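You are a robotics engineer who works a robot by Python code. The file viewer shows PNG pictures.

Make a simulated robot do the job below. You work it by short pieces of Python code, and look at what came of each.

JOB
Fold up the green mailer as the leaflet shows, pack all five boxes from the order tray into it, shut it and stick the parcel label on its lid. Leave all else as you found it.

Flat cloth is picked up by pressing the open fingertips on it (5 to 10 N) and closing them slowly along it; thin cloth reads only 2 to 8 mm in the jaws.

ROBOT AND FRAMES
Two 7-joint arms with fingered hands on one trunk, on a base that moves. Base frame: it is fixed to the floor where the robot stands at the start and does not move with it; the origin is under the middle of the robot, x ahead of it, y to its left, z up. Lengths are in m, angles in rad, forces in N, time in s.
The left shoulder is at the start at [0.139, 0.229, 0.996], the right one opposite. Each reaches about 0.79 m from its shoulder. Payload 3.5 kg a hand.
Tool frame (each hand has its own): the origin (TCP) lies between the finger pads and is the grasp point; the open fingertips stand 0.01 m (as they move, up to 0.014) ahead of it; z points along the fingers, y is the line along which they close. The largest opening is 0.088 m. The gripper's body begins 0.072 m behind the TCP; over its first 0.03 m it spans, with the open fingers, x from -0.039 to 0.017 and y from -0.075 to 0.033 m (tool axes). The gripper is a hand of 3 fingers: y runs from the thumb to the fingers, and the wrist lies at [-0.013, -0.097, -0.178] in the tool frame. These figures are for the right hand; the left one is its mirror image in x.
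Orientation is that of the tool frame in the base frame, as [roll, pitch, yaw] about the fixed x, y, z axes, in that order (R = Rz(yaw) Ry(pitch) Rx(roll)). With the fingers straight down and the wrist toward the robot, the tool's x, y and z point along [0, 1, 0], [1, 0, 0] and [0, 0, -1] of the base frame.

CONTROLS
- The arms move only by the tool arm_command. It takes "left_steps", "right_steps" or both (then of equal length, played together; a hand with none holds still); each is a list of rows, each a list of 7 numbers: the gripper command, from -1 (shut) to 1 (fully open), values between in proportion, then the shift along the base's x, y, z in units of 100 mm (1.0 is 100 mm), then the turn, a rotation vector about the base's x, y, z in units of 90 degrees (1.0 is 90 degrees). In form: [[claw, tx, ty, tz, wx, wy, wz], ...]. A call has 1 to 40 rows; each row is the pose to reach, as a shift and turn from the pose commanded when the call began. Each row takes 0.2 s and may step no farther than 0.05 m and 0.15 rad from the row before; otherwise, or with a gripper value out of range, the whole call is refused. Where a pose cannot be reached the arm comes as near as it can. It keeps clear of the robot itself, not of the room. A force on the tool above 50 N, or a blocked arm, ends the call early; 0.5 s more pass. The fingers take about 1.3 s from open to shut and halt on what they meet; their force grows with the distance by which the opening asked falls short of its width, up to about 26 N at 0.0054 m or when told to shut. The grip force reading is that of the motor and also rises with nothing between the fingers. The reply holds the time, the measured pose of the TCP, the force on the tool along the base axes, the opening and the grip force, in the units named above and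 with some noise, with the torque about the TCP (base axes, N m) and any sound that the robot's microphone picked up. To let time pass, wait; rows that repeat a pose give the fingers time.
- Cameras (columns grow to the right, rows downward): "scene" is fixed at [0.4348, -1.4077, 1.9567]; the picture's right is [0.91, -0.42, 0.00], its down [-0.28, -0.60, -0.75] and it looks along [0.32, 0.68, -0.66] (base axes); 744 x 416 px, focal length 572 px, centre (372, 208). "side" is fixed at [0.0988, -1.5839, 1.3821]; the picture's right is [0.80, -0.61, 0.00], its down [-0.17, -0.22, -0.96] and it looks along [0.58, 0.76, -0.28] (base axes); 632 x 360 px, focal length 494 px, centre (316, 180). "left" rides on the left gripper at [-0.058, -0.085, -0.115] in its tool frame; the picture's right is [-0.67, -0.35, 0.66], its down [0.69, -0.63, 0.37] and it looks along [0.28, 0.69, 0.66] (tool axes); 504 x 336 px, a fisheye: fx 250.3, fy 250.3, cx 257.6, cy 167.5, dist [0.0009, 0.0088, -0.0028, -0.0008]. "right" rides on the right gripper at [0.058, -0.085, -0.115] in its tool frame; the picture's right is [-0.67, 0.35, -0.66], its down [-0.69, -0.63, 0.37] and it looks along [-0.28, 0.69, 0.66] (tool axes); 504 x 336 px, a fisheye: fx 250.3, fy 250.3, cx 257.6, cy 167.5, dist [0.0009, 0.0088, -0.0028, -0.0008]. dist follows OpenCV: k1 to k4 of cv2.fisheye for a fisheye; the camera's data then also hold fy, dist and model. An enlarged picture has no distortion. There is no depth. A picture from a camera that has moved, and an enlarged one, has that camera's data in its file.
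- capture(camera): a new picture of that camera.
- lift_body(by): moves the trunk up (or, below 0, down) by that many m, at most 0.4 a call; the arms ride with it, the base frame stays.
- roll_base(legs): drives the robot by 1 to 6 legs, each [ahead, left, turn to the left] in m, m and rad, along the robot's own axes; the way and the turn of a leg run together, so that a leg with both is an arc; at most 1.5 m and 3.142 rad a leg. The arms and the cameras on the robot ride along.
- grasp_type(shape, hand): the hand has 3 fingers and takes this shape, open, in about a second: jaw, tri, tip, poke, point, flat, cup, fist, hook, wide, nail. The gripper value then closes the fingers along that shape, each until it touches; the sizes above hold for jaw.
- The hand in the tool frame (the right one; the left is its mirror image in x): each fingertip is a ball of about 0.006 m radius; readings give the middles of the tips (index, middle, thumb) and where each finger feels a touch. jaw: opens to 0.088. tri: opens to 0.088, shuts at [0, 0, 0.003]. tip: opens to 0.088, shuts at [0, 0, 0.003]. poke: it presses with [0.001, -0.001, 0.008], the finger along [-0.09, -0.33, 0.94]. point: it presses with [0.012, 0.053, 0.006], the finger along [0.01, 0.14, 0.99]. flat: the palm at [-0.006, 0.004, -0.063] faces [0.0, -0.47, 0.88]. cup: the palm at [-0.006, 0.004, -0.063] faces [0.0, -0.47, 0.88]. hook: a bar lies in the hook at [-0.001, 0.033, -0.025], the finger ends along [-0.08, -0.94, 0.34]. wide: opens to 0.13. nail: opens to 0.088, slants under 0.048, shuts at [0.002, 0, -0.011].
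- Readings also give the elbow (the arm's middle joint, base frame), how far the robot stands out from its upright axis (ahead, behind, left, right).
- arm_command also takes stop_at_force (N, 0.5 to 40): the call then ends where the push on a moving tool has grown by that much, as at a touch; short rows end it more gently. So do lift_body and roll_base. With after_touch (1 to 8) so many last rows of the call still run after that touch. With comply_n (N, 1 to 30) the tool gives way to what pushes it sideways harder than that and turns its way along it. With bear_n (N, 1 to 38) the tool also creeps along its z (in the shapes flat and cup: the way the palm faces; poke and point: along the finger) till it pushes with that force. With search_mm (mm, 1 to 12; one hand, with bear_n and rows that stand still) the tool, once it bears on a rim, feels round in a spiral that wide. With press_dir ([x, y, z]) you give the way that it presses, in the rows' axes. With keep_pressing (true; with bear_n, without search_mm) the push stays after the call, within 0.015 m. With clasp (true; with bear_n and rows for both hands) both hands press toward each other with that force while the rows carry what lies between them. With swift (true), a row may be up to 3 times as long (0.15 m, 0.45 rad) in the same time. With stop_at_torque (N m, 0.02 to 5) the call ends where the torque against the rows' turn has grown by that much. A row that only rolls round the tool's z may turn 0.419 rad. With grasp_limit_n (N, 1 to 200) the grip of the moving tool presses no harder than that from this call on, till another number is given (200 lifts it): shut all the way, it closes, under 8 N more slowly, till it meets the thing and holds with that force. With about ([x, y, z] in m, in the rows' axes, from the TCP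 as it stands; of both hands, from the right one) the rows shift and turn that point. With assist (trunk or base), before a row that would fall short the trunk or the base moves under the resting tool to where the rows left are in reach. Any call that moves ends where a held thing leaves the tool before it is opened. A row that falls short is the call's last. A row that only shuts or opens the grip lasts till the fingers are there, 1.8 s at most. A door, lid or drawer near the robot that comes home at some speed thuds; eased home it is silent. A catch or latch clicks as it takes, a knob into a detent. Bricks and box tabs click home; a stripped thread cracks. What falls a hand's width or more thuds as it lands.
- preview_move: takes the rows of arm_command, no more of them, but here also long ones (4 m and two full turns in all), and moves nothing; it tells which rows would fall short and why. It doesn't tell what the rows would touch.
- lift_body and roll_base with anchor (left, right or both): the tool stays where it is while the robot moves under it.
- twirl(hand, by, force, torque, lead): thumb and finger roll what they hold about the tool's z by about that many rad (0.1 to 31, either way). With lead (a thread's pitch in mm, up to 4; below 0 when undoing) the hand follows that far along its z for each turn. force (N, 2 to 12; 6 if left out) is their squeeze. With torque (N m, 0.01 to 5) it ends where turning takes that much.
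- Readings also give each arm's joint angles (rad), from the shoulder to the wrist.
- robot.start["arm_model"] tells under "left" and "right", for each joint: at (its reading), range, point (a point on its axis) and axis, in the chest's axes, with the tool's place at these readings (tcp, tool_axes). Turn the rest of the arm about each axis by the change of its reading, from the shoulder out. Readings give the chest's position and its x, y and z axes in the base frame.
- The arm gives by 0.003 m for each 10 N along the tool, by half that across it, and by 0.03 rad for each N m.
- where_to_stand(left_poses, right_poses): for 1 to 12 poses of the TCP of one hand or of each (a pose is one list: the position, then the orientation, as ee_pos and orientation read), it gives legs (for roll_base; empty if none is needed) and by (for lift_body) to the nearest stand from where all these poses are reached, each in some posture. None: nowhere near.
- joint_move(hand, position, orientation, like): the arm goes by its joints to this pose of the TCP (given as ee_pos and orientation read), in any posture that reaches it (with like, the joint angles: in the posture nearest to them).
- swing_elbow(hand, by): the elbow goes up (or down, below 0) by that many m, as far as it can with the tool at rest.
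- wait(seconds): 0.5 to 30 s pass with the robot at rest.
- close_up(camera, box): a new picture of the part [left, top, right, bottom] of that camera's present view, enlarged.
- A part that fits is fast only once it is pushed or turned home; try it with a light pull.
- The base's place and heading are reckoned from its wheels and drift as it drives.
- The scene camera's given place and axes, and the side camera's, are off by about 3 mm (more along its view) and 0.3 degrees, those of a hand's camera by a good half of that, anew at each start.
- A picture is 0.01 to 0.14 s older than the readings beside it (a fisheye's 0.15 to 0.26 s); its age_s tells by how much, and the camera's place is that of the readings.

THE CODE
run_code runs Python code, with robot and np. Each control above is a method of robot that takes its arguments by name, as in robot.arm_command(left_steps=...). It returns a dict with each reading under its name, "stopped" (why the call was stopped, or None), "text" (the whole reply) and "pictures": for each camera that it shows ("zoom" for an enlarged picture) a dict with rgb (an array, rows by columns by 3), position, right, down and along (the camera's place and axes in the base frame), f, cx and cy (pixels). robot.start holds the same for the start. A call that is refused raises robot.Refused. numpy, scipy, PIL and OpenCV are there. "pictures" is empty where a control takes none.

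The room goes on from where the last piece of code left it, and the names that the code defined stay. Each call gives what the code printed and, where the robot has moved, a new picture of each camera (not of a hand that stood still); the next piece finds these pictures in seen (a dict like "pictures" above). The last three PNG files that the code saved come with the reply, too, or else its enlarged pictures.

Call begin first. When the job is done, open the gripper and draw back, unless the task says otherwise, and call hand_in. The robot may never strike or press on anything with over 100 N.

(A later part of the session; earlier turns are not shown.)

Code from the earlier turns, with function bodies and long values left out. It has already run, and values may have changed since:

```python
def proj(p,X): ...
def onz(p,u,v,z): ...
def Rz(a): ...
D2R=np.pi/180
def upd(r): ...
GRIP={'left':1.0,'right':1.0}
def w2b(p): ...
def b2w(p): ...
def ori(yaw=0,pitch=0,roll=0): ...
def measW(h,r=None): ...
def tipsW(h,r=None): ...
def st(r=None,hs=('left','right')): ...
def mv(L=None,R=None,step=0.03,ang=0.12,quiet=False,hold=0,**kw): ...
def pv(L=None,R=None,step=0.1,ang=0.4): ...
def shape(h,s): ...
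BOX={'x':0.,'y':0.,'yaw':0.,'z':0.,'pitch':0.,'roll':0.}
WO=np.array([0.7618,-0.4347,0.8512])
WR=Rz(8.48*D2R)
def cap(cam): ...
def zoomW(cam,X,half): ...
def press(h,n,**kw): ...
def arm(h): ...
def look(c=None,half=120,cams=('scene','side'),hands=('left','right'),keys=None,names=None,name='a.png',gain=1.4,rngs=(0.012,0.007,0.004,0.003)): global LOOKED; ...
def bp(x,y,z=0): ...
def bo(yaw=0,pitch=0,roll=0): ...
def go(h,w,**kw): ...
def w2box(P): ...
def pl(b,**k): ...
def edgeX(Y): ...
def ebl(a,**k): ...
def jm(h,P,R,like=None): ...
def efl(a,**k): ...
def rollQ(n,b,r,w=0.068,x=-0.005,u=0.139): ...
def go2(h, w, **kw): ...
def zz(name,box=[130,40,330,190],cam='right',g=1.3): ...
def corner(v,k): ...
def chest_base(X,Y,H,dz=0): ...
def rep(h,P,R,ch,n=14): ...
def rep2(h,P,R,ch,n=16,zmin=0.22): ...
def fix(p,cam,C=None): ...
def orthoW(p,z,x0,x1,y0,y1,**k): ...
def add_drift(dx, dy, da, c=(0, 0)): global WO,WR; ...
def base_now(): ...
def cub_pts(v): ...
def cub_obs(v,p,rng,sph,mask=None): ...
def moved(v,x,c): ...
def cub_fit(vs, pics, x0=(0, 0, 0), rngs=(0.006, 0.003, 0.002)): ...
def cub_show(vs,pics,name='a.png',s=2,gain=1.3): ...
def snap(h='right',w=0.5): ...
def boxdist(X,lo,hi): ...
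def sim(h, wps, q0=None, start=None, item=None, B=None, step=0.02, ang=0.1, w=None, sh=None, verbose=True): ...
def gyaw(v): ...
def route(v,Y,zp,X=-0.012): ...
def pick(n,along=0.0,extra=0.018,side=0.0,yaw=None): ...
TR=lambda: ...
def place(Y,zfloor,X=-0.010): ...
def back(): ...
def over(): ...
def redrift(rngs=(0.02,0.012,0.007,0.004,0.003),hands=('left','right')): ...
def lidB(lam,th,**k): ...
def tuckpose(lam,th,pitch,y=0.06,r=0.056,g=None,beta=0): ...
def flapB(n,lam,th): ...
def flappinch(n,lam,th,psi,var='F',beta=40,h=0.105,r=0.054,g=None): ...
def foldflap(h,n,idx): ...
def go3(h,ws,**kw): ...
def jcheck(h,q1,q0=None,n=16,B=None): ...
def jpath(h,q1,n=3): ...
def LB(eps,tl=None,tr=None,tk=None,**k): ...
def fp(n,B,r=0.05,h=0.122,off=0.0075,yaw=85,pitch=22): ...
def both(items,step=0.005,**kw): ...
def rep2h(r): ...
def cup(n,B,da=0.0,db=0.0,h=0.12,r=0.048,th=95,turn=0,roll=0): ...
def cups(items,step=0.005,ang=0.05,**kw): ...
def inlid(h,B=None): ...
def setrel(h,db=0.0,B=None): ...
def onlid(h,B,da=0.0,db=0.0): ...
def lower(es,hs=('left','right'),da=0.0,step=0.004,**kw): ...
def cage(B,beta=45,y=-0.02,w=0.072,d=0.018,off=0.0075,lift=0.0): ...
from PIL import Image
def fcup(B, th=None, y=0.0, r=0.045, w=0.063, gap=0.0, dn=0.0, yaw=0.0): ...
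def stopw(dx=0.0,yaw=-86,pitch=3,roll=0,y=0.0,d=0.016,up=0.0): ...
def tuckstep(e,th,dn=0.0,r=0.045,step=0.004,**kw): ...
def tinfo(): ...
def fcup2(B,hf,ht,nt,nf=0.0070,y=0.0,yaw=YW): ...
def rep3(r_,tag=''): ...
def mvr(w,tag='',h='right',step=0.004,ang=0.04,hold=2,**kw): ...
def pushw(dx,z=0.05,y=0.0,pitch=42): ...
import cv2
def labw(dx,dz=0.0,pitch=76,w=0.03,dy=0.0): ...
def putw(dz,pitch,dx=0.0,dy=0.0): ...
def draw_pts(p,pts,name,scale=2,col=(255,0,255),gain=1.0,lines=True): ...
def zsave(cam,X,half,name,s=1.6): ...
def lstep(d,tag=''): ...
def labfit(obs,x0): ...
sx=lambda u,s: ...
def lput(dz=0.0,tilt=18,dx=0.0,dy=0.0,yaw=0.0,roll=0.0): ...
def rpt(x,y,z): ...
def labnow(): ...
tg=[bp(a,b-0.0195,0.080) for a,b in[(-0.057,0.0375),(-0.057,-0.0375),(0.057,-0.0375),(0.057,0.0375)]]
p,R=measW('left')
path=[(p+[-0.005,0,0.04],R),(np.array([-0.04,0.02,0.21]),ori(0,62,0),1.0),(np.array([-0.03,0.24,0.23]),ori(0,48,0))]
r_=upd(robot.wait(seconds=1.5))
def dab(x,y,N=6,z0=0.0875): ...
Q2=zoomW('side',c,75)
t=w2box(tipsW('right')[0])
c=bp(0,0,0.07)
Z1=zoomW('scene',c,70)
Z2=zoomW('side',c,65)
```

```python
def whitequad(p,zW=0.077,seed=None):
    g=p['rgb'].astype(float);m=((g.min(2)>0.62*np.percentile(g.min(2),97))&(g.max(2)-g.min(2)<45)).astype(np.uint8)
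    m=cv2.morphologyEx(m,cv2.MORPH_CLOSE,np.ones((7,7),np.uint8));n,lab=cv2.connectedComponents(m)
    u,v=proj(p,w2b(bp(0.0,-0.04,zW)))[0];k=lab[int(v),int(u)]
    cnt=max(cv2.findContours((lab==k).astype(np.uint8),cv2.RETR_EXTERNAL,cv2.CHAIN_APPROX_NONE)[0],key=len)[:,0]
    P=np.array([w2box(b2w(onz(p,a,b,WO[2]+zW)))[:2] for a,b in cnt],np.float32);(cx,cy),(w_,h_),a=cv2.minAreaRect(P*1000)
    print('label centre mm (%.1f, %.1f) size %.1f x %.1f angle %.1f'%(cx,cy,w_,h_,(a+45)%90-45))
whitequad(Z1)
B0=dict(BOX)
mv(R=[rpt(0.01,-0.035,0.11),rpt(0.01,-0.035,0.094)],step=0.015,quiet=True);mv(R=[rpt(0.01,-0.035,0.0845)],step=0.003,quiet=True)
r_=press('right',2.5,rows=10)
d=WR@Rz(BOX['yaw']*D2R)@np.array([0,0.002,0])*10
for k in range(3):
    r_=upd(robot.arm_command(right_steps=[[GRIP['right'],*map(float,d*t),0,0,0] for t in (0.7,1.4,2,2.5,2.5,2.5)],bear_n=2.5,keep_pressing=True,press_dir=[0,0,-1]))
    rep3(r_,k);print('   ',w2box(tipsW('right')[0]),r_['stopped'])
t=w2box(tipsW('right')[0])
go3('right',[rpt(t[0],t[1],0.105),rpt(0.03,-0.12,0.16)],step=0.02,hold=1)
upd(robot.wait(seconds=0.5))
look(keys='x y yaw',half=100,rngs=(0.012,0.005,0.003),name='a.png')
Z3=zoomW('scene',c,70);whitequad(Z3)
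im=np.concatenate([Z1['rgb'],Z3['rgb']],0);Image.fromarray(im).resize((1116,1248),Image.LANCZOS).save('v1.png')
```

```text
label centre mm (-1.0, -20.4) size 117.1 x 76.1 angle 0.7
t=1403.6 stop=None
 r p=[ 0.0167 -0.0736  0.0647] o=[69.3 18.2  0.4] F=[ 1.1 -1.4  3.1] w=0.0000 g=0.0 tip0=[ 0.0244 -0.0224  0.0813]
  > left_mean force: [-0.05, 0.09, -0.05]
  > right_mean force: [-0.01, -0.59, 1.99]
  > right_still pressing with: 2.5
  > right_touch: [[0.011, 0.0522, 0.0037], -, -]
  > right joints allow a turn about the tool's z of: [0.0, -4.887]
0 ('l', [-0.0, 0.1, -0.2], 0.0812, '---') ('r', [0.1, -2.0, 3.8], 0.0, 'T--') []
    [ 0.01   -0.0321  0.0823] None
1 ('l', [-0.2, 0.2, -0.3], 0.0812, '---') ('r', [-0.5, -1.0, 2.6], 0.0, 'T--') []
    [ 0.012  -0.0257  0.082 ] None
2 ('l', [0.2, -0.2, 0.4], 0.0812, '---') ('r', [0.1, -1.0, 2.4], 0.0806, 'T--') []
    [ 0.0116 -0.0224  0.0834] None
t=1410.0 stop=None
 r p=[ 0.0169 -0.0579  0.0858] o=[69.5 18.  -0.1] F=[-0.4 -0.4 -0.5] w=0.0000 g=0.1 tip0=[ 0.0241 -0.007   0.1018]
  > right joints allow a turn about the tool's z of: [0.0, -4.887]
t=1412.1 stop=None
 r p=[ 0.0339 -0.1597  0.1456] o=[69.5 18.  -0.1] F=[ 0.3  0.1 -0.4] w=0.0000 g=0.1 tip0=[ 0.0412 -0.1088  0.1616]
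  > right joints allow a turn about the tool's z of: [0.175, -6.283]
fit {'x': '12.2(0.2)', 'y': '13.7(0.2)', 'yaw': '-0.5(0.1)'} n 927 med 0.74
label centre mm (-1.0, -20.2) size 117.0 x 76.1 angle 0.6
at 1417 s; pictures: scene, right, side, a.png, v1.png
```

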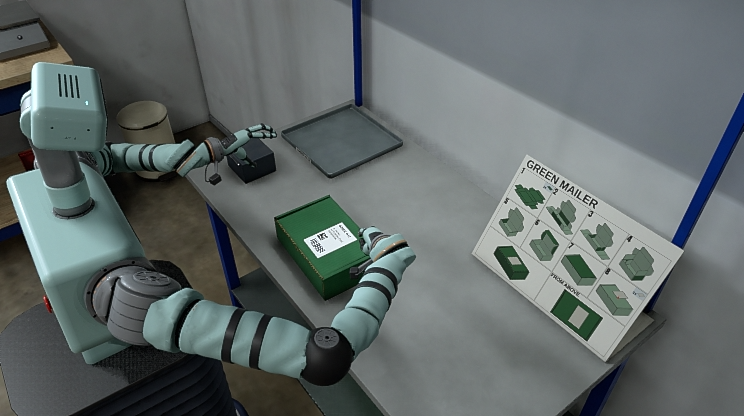

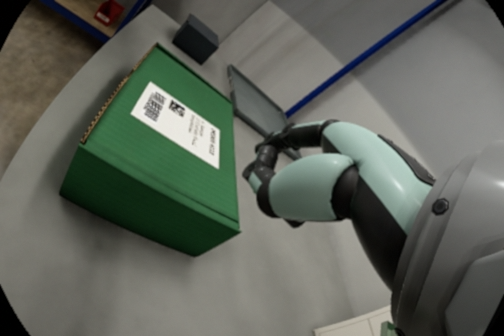

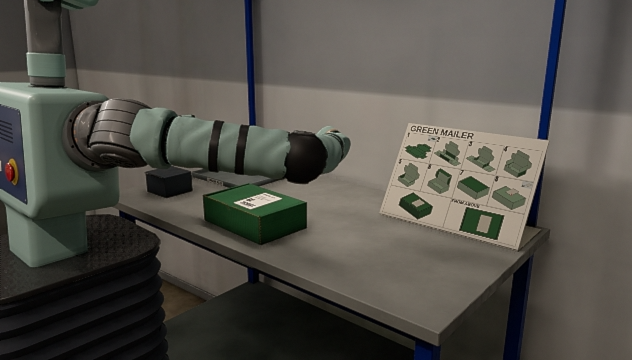

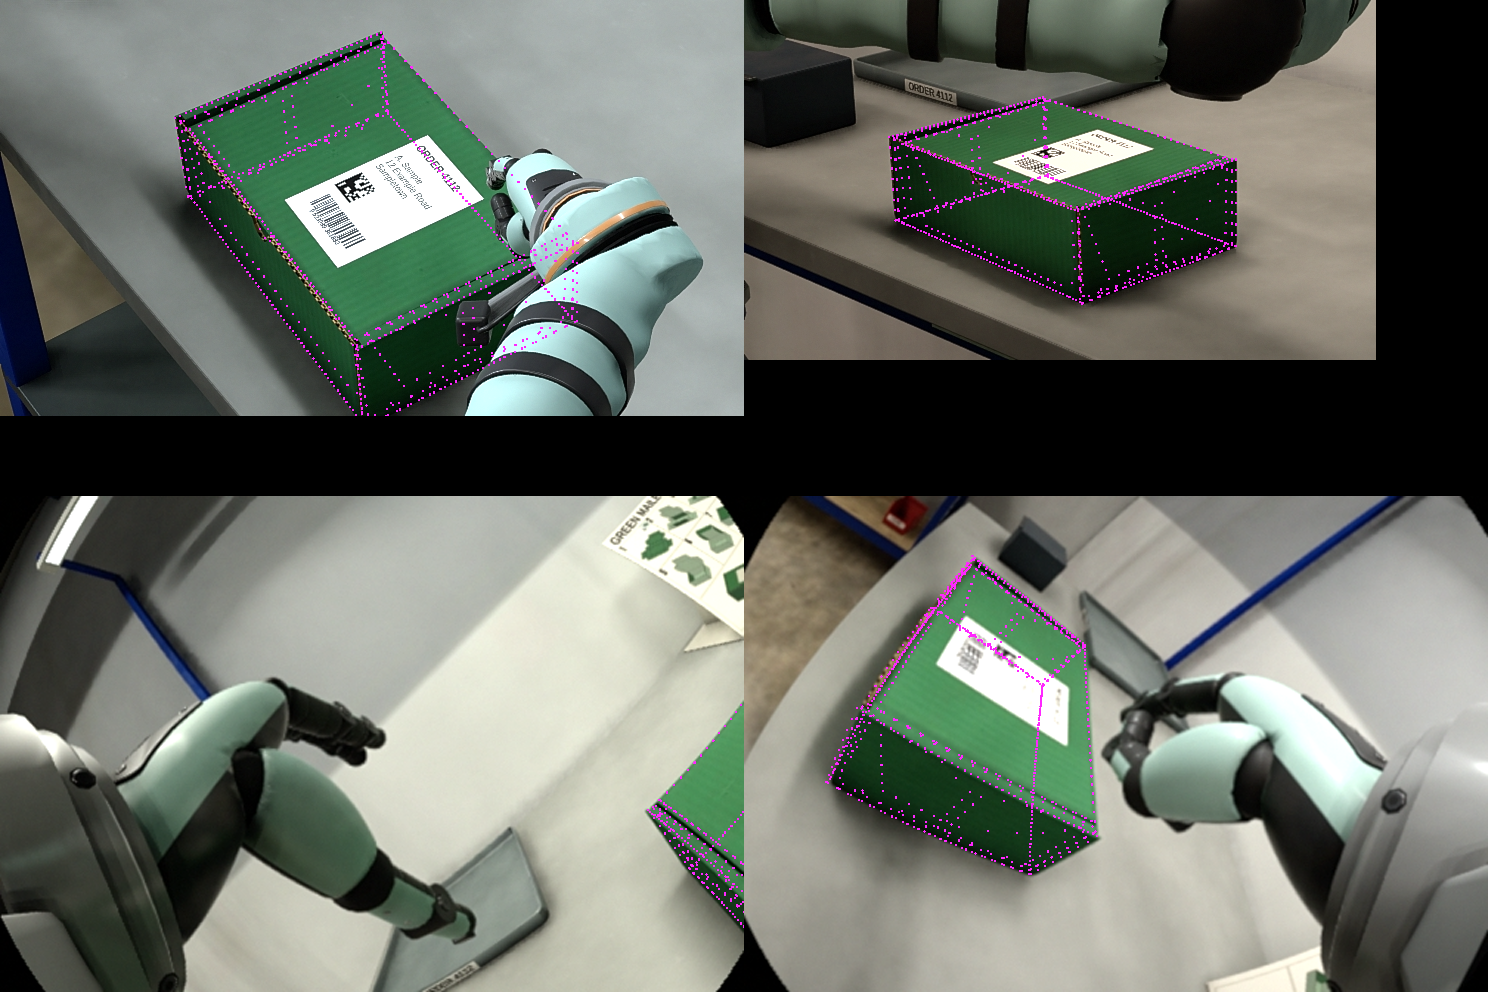

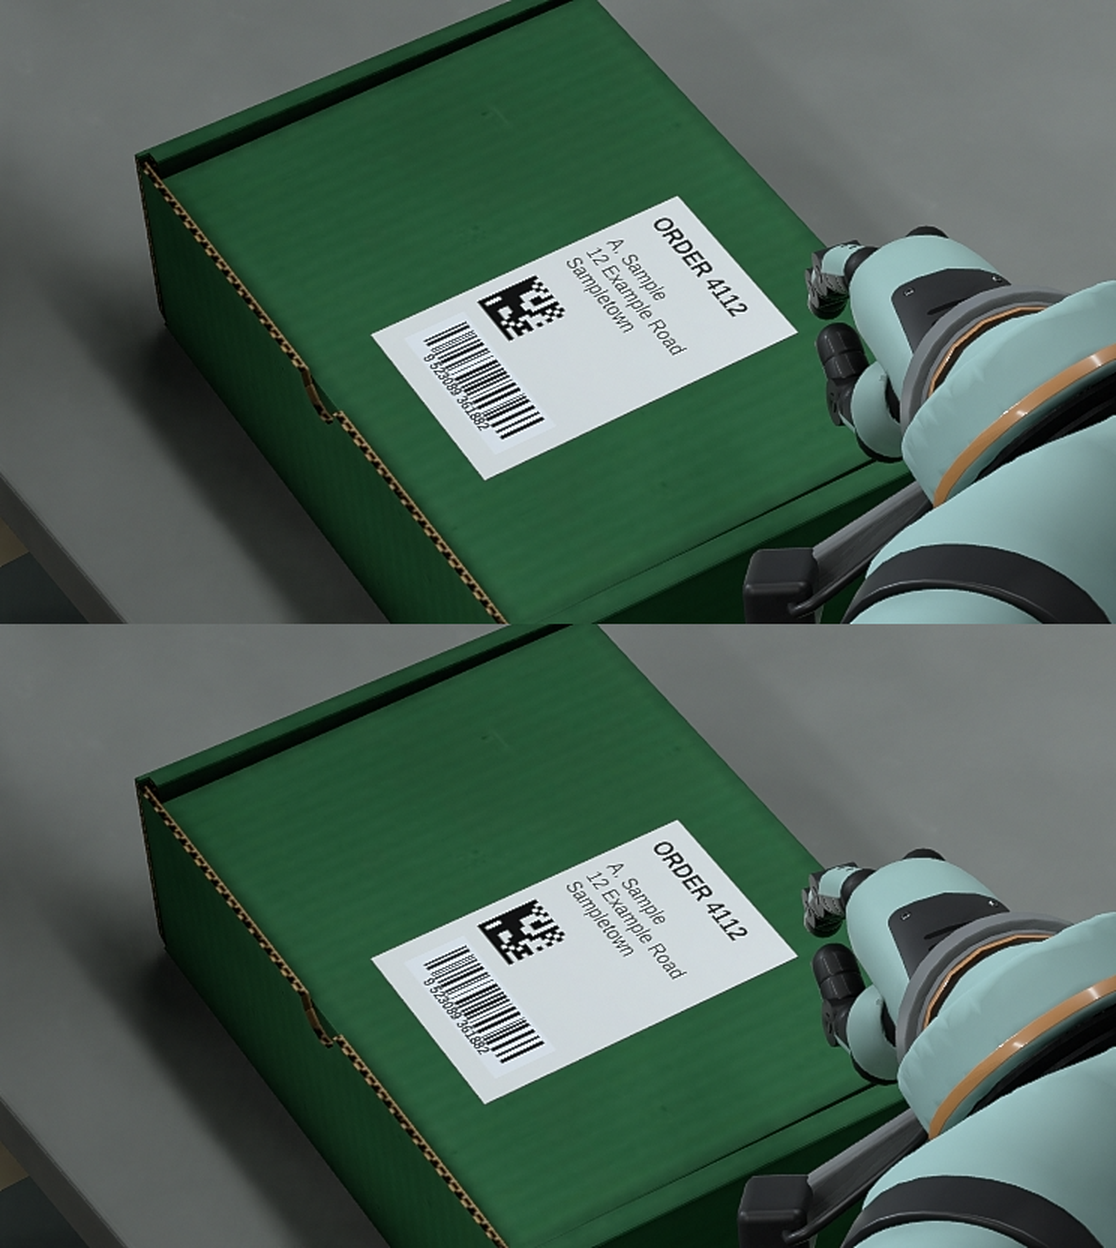

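```python
mv(R=[rpt(0.004,-0.02,0.11)],step=0.02,quiet=True)
dab(0.004,-0.02,N=10,z0=0.0845)
r_=upd(robot.wait(seconds=1.5));rep3(r_,'held')
t=w2box(tipsW('right')[0])
go3('right',[rpt(t[0],t[1],0.11),rpt(0.02,-0.10,0.19)],step=0.02)
wr=(np.array([-0.05,-0.30,0.25]),ori(40,25,0))
sim('right',[wr]);r_=pv(R=[wr],step=0.04,ang=0.15)
if 'every row' in r_['text']: go('right',[wr],step=0.03)
shape('right','jaw');st();arm('right');arm('left')
```

```text
(0.004, -0.02) ('l', [0.2, -0.2, -0.1], 0.0812, '---') ('r', [0.6, 0.0, 10.8], 0.0, 'T--') []
   tip [ 0.004  -0.0212  0.0799] None
held ('l', [-0.1, -0.2, -0.0], 0.0812, '---') ('r', [1.3, 0.9, 10.5], 0.0, 'T--') []
t=1430.8 stop=None
 r p=[ 0.0105 -0.0586  0.0885] o=[69.6 17.1 -0.1] F=[ 0.4 -0.7 -0.2] w=0.0805 g=0.1 tip0=[ 0.0171 -0.0106  0.1015]
  > right joints allow a turn about the tool's z of: [0.0, -4.887]
t=1432.9 stop=None
 r p=[ 0.024  -0.138   0.1726] o=[69.6 18.1  0.2] F=[-0.5  0.3  0.3] w=0.0805 g=0.0 tip0=[ 0.0305 -0.0872  0.1891]
  > right joints allow a turn about the tool's z of: [0.175, -6.283]
0 mg 0.43 err 0.0001 e [-0.42 -0.52  0.45] [ 0.8  1.9 -0.9  2.1 -0.7  0.3  2.2] {}
5 rows: every row is in reach
right fingertips at the last pose, as now bent (base frame): [[0.749, -0.727, 1.124], [0.713, -0.793, 1.143], [0.724, -0.748, 1.133]]
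t=1435.5 stop=None
 r p=[-0.0509 -0.2999  0.2512] o=[40.2 25.  -0.2] F=[-0.1 -0.2  0.2] w=0.0805 g=0.0 tip0=[-0.0221 -0.2603  0.2735]
  > right joints allow a turn about the tool's z of: [0.0, -5.76]
t=1436.7 stop=None
 l p=[-0.0302  0.2394  0.2301] o=[-0.4 48.3  0.2] F=[-0.7 -0.7 -0.4] w=0.0812 g=0.1 tip0=[0.0035 0.2346 0.2642]
 r p=[-0.0507 -0.2999  0.2507] o=[40.3 25.  -0.2] F=[-0.8 -0.3  0.2] w=0.0795 g=0.1 tip0=[-0.0203 -0.2672  0.2693]
right q [ 0.822  1.894 -0.916  2.098 -0.709  0.305  2.241] elbow [-0.4253 -0.5174  0.4524] trunk [-0.287, 0.168]
left q [ 0.372  0.99  -0.457  2.423  2.557  1.333 -2.346] elbow [-0.3816  0.483   0.1989] trunk [-0.287, 0.168]
at 1437 s; pictures: scene, right, side
```

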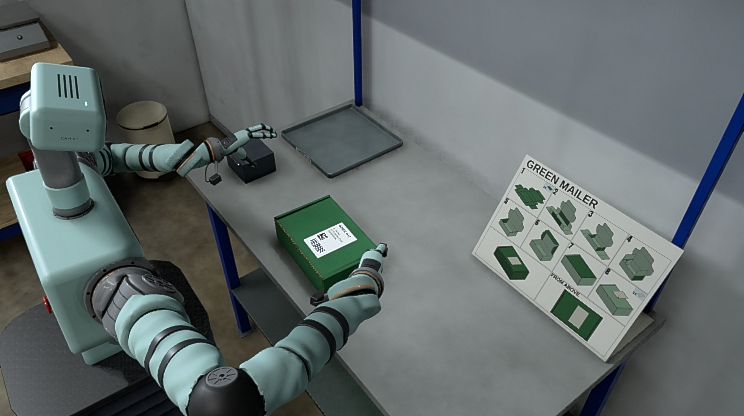

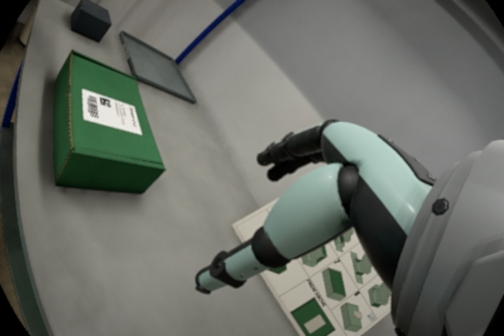

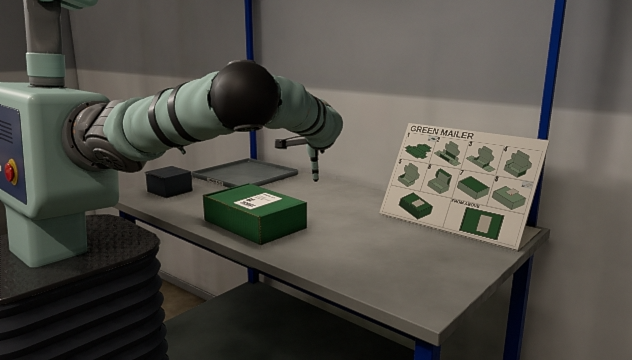

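```python
A1=zoomW('side',bp(0,0,0.05),62)
r_=upd(robot.wait(seconds=25));print(r_['stopped'],[l for l in r_['text'].split('\n') if 'sound' in l])
A2=zoomW('side',bp(0,0,0.05),62);A3=zoomW('scene',bp(0,0,0.05),85);whitequad(A3)
print('side change',np.abs(A1['rgb'].astype(float)-A2['rgb']).mean())
g=lambda a,k=1.0:np.clip((a/255.)**0.85*k*255,0,255).astype(np.uint8)
Image.fromarray(np.concatenate([g(A1['rgb'],1.3),g(A2['rgb'],1.3)],0)).resize((1011,1152),Image.LANCZOS).save('v0.png')
Image.fromarray(g(A3['rgb'],1.15)).resize((1339,749),Image.LANCZOS).save('v1.png')
s0=robot.start['pictures']['scene']['rgb'];s1=cap('scene')['rgb']
Image.fromarray(np.concatenate([s0,s1],0)).resize((1265,1414),Image.LANCZOS).save('v2.png')
```

```text
None []
label centre mm (-1.0, -20.1) size 116.9 x 76.2 angle 0.6
side change 0.7989890998593531
at 1468 s; pictures: scene, side, v0.png, v1.png, v2.png
```

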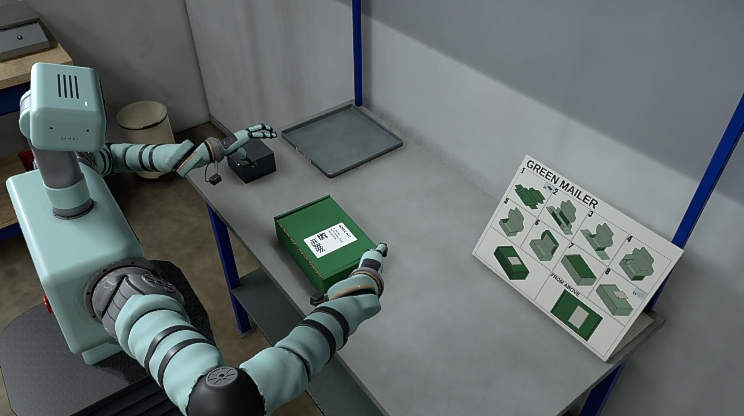

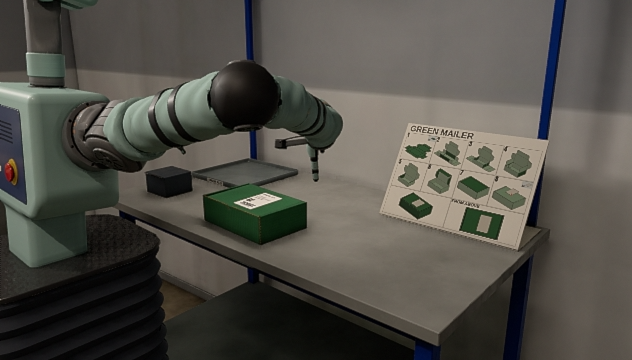

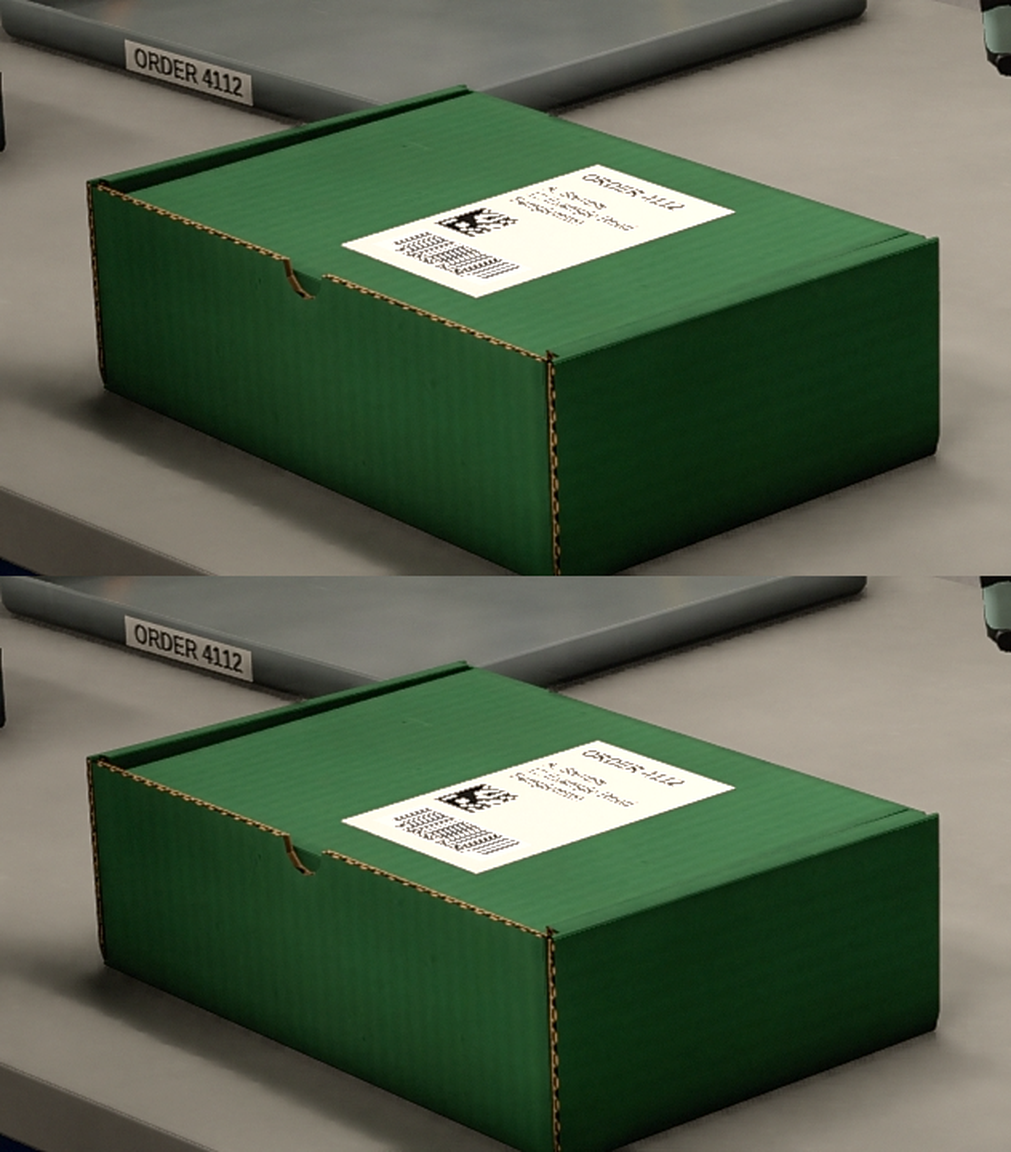

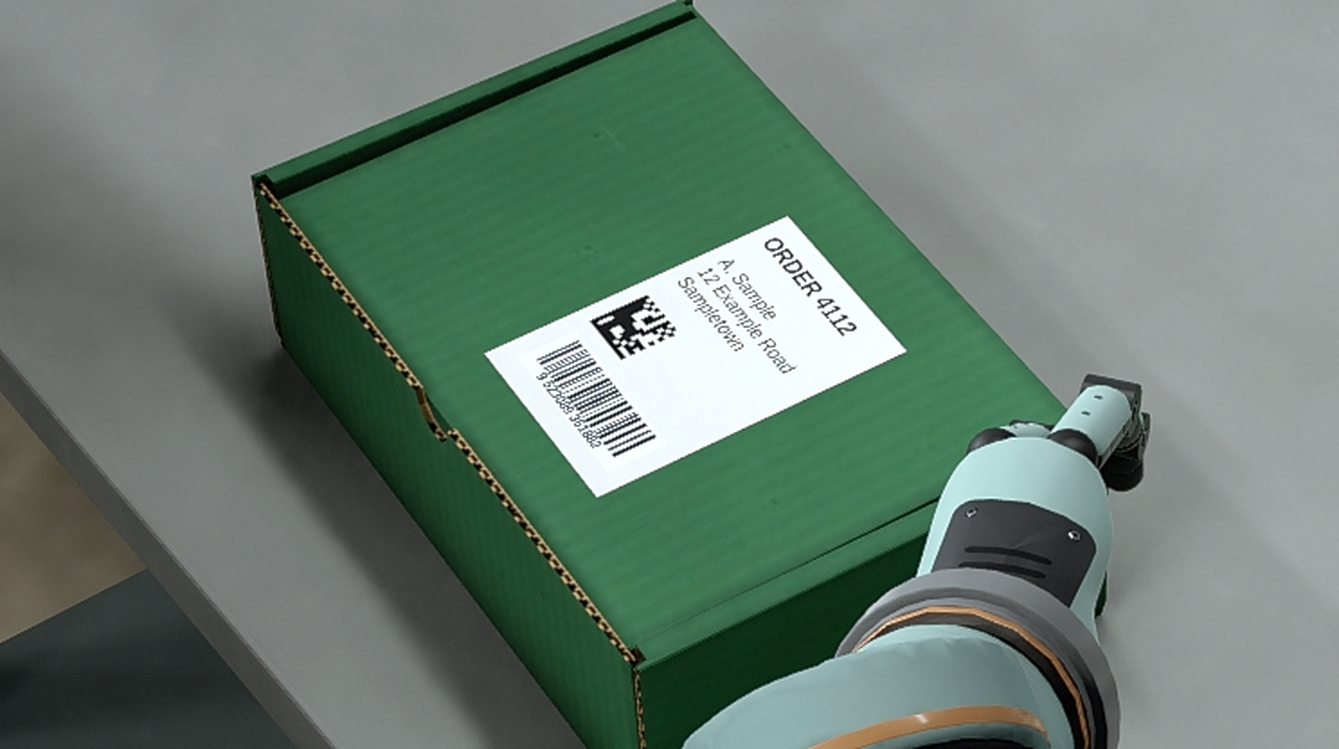

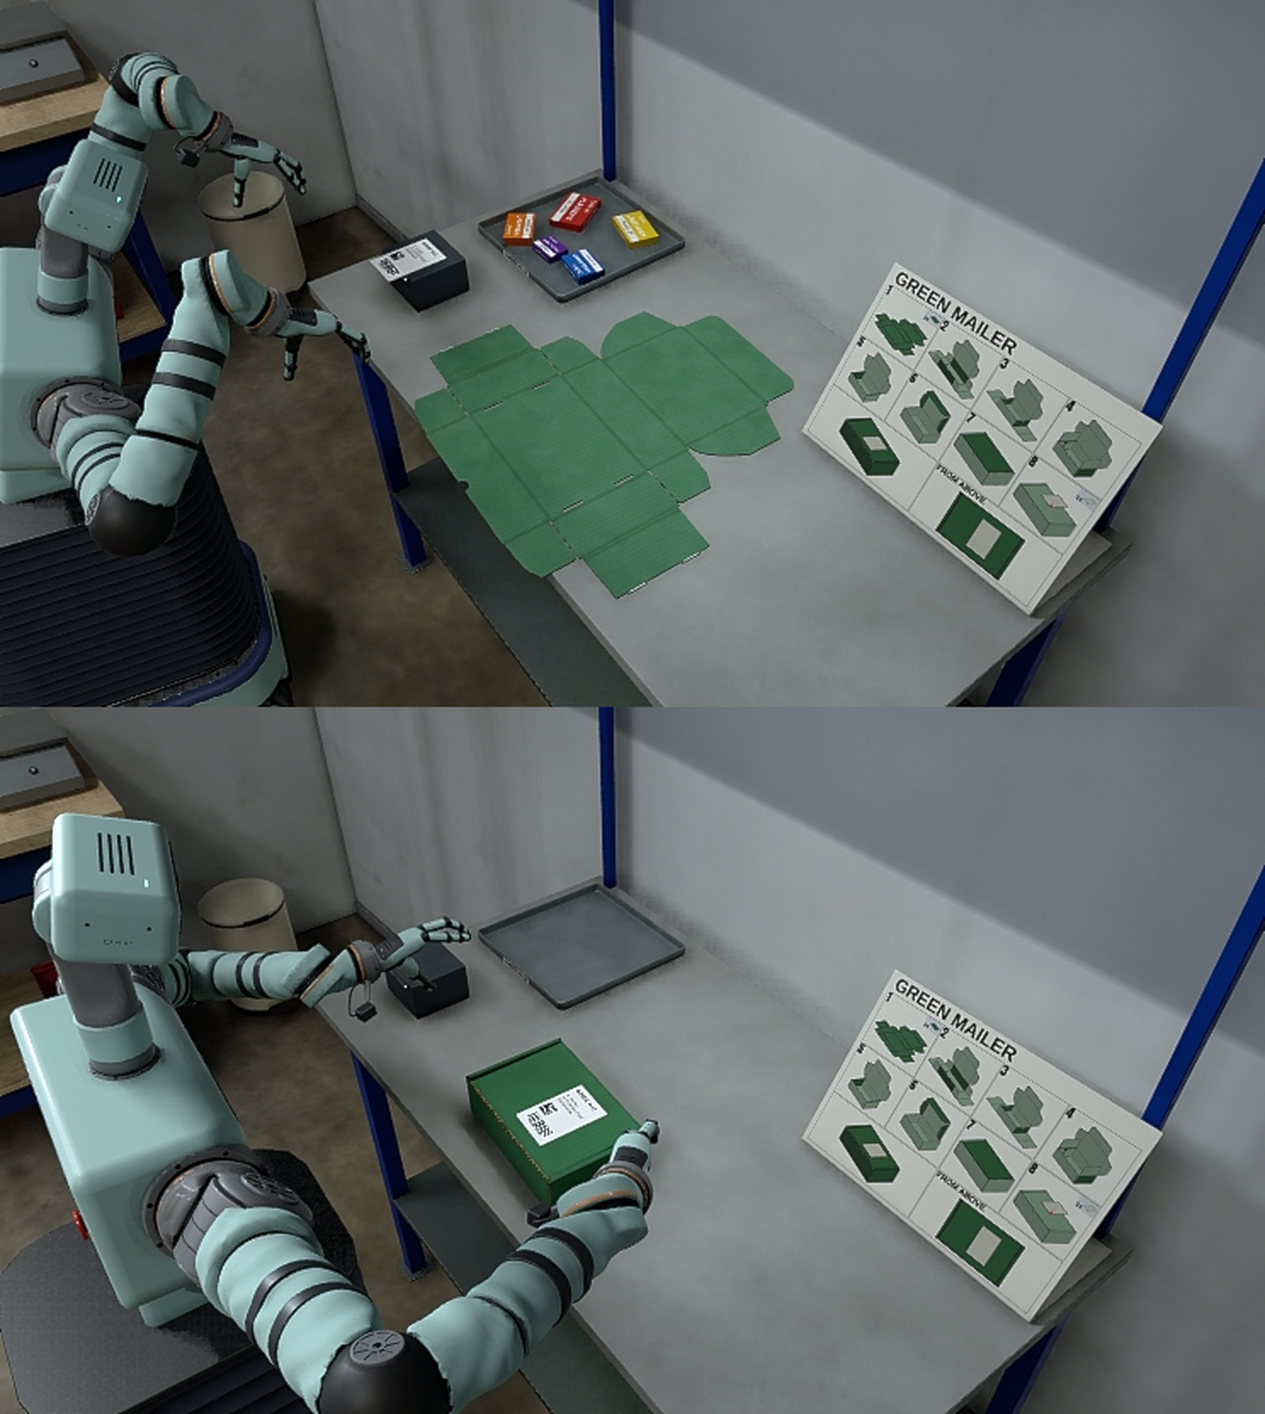

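Request:
hand_in()

```text
Handed in.
```

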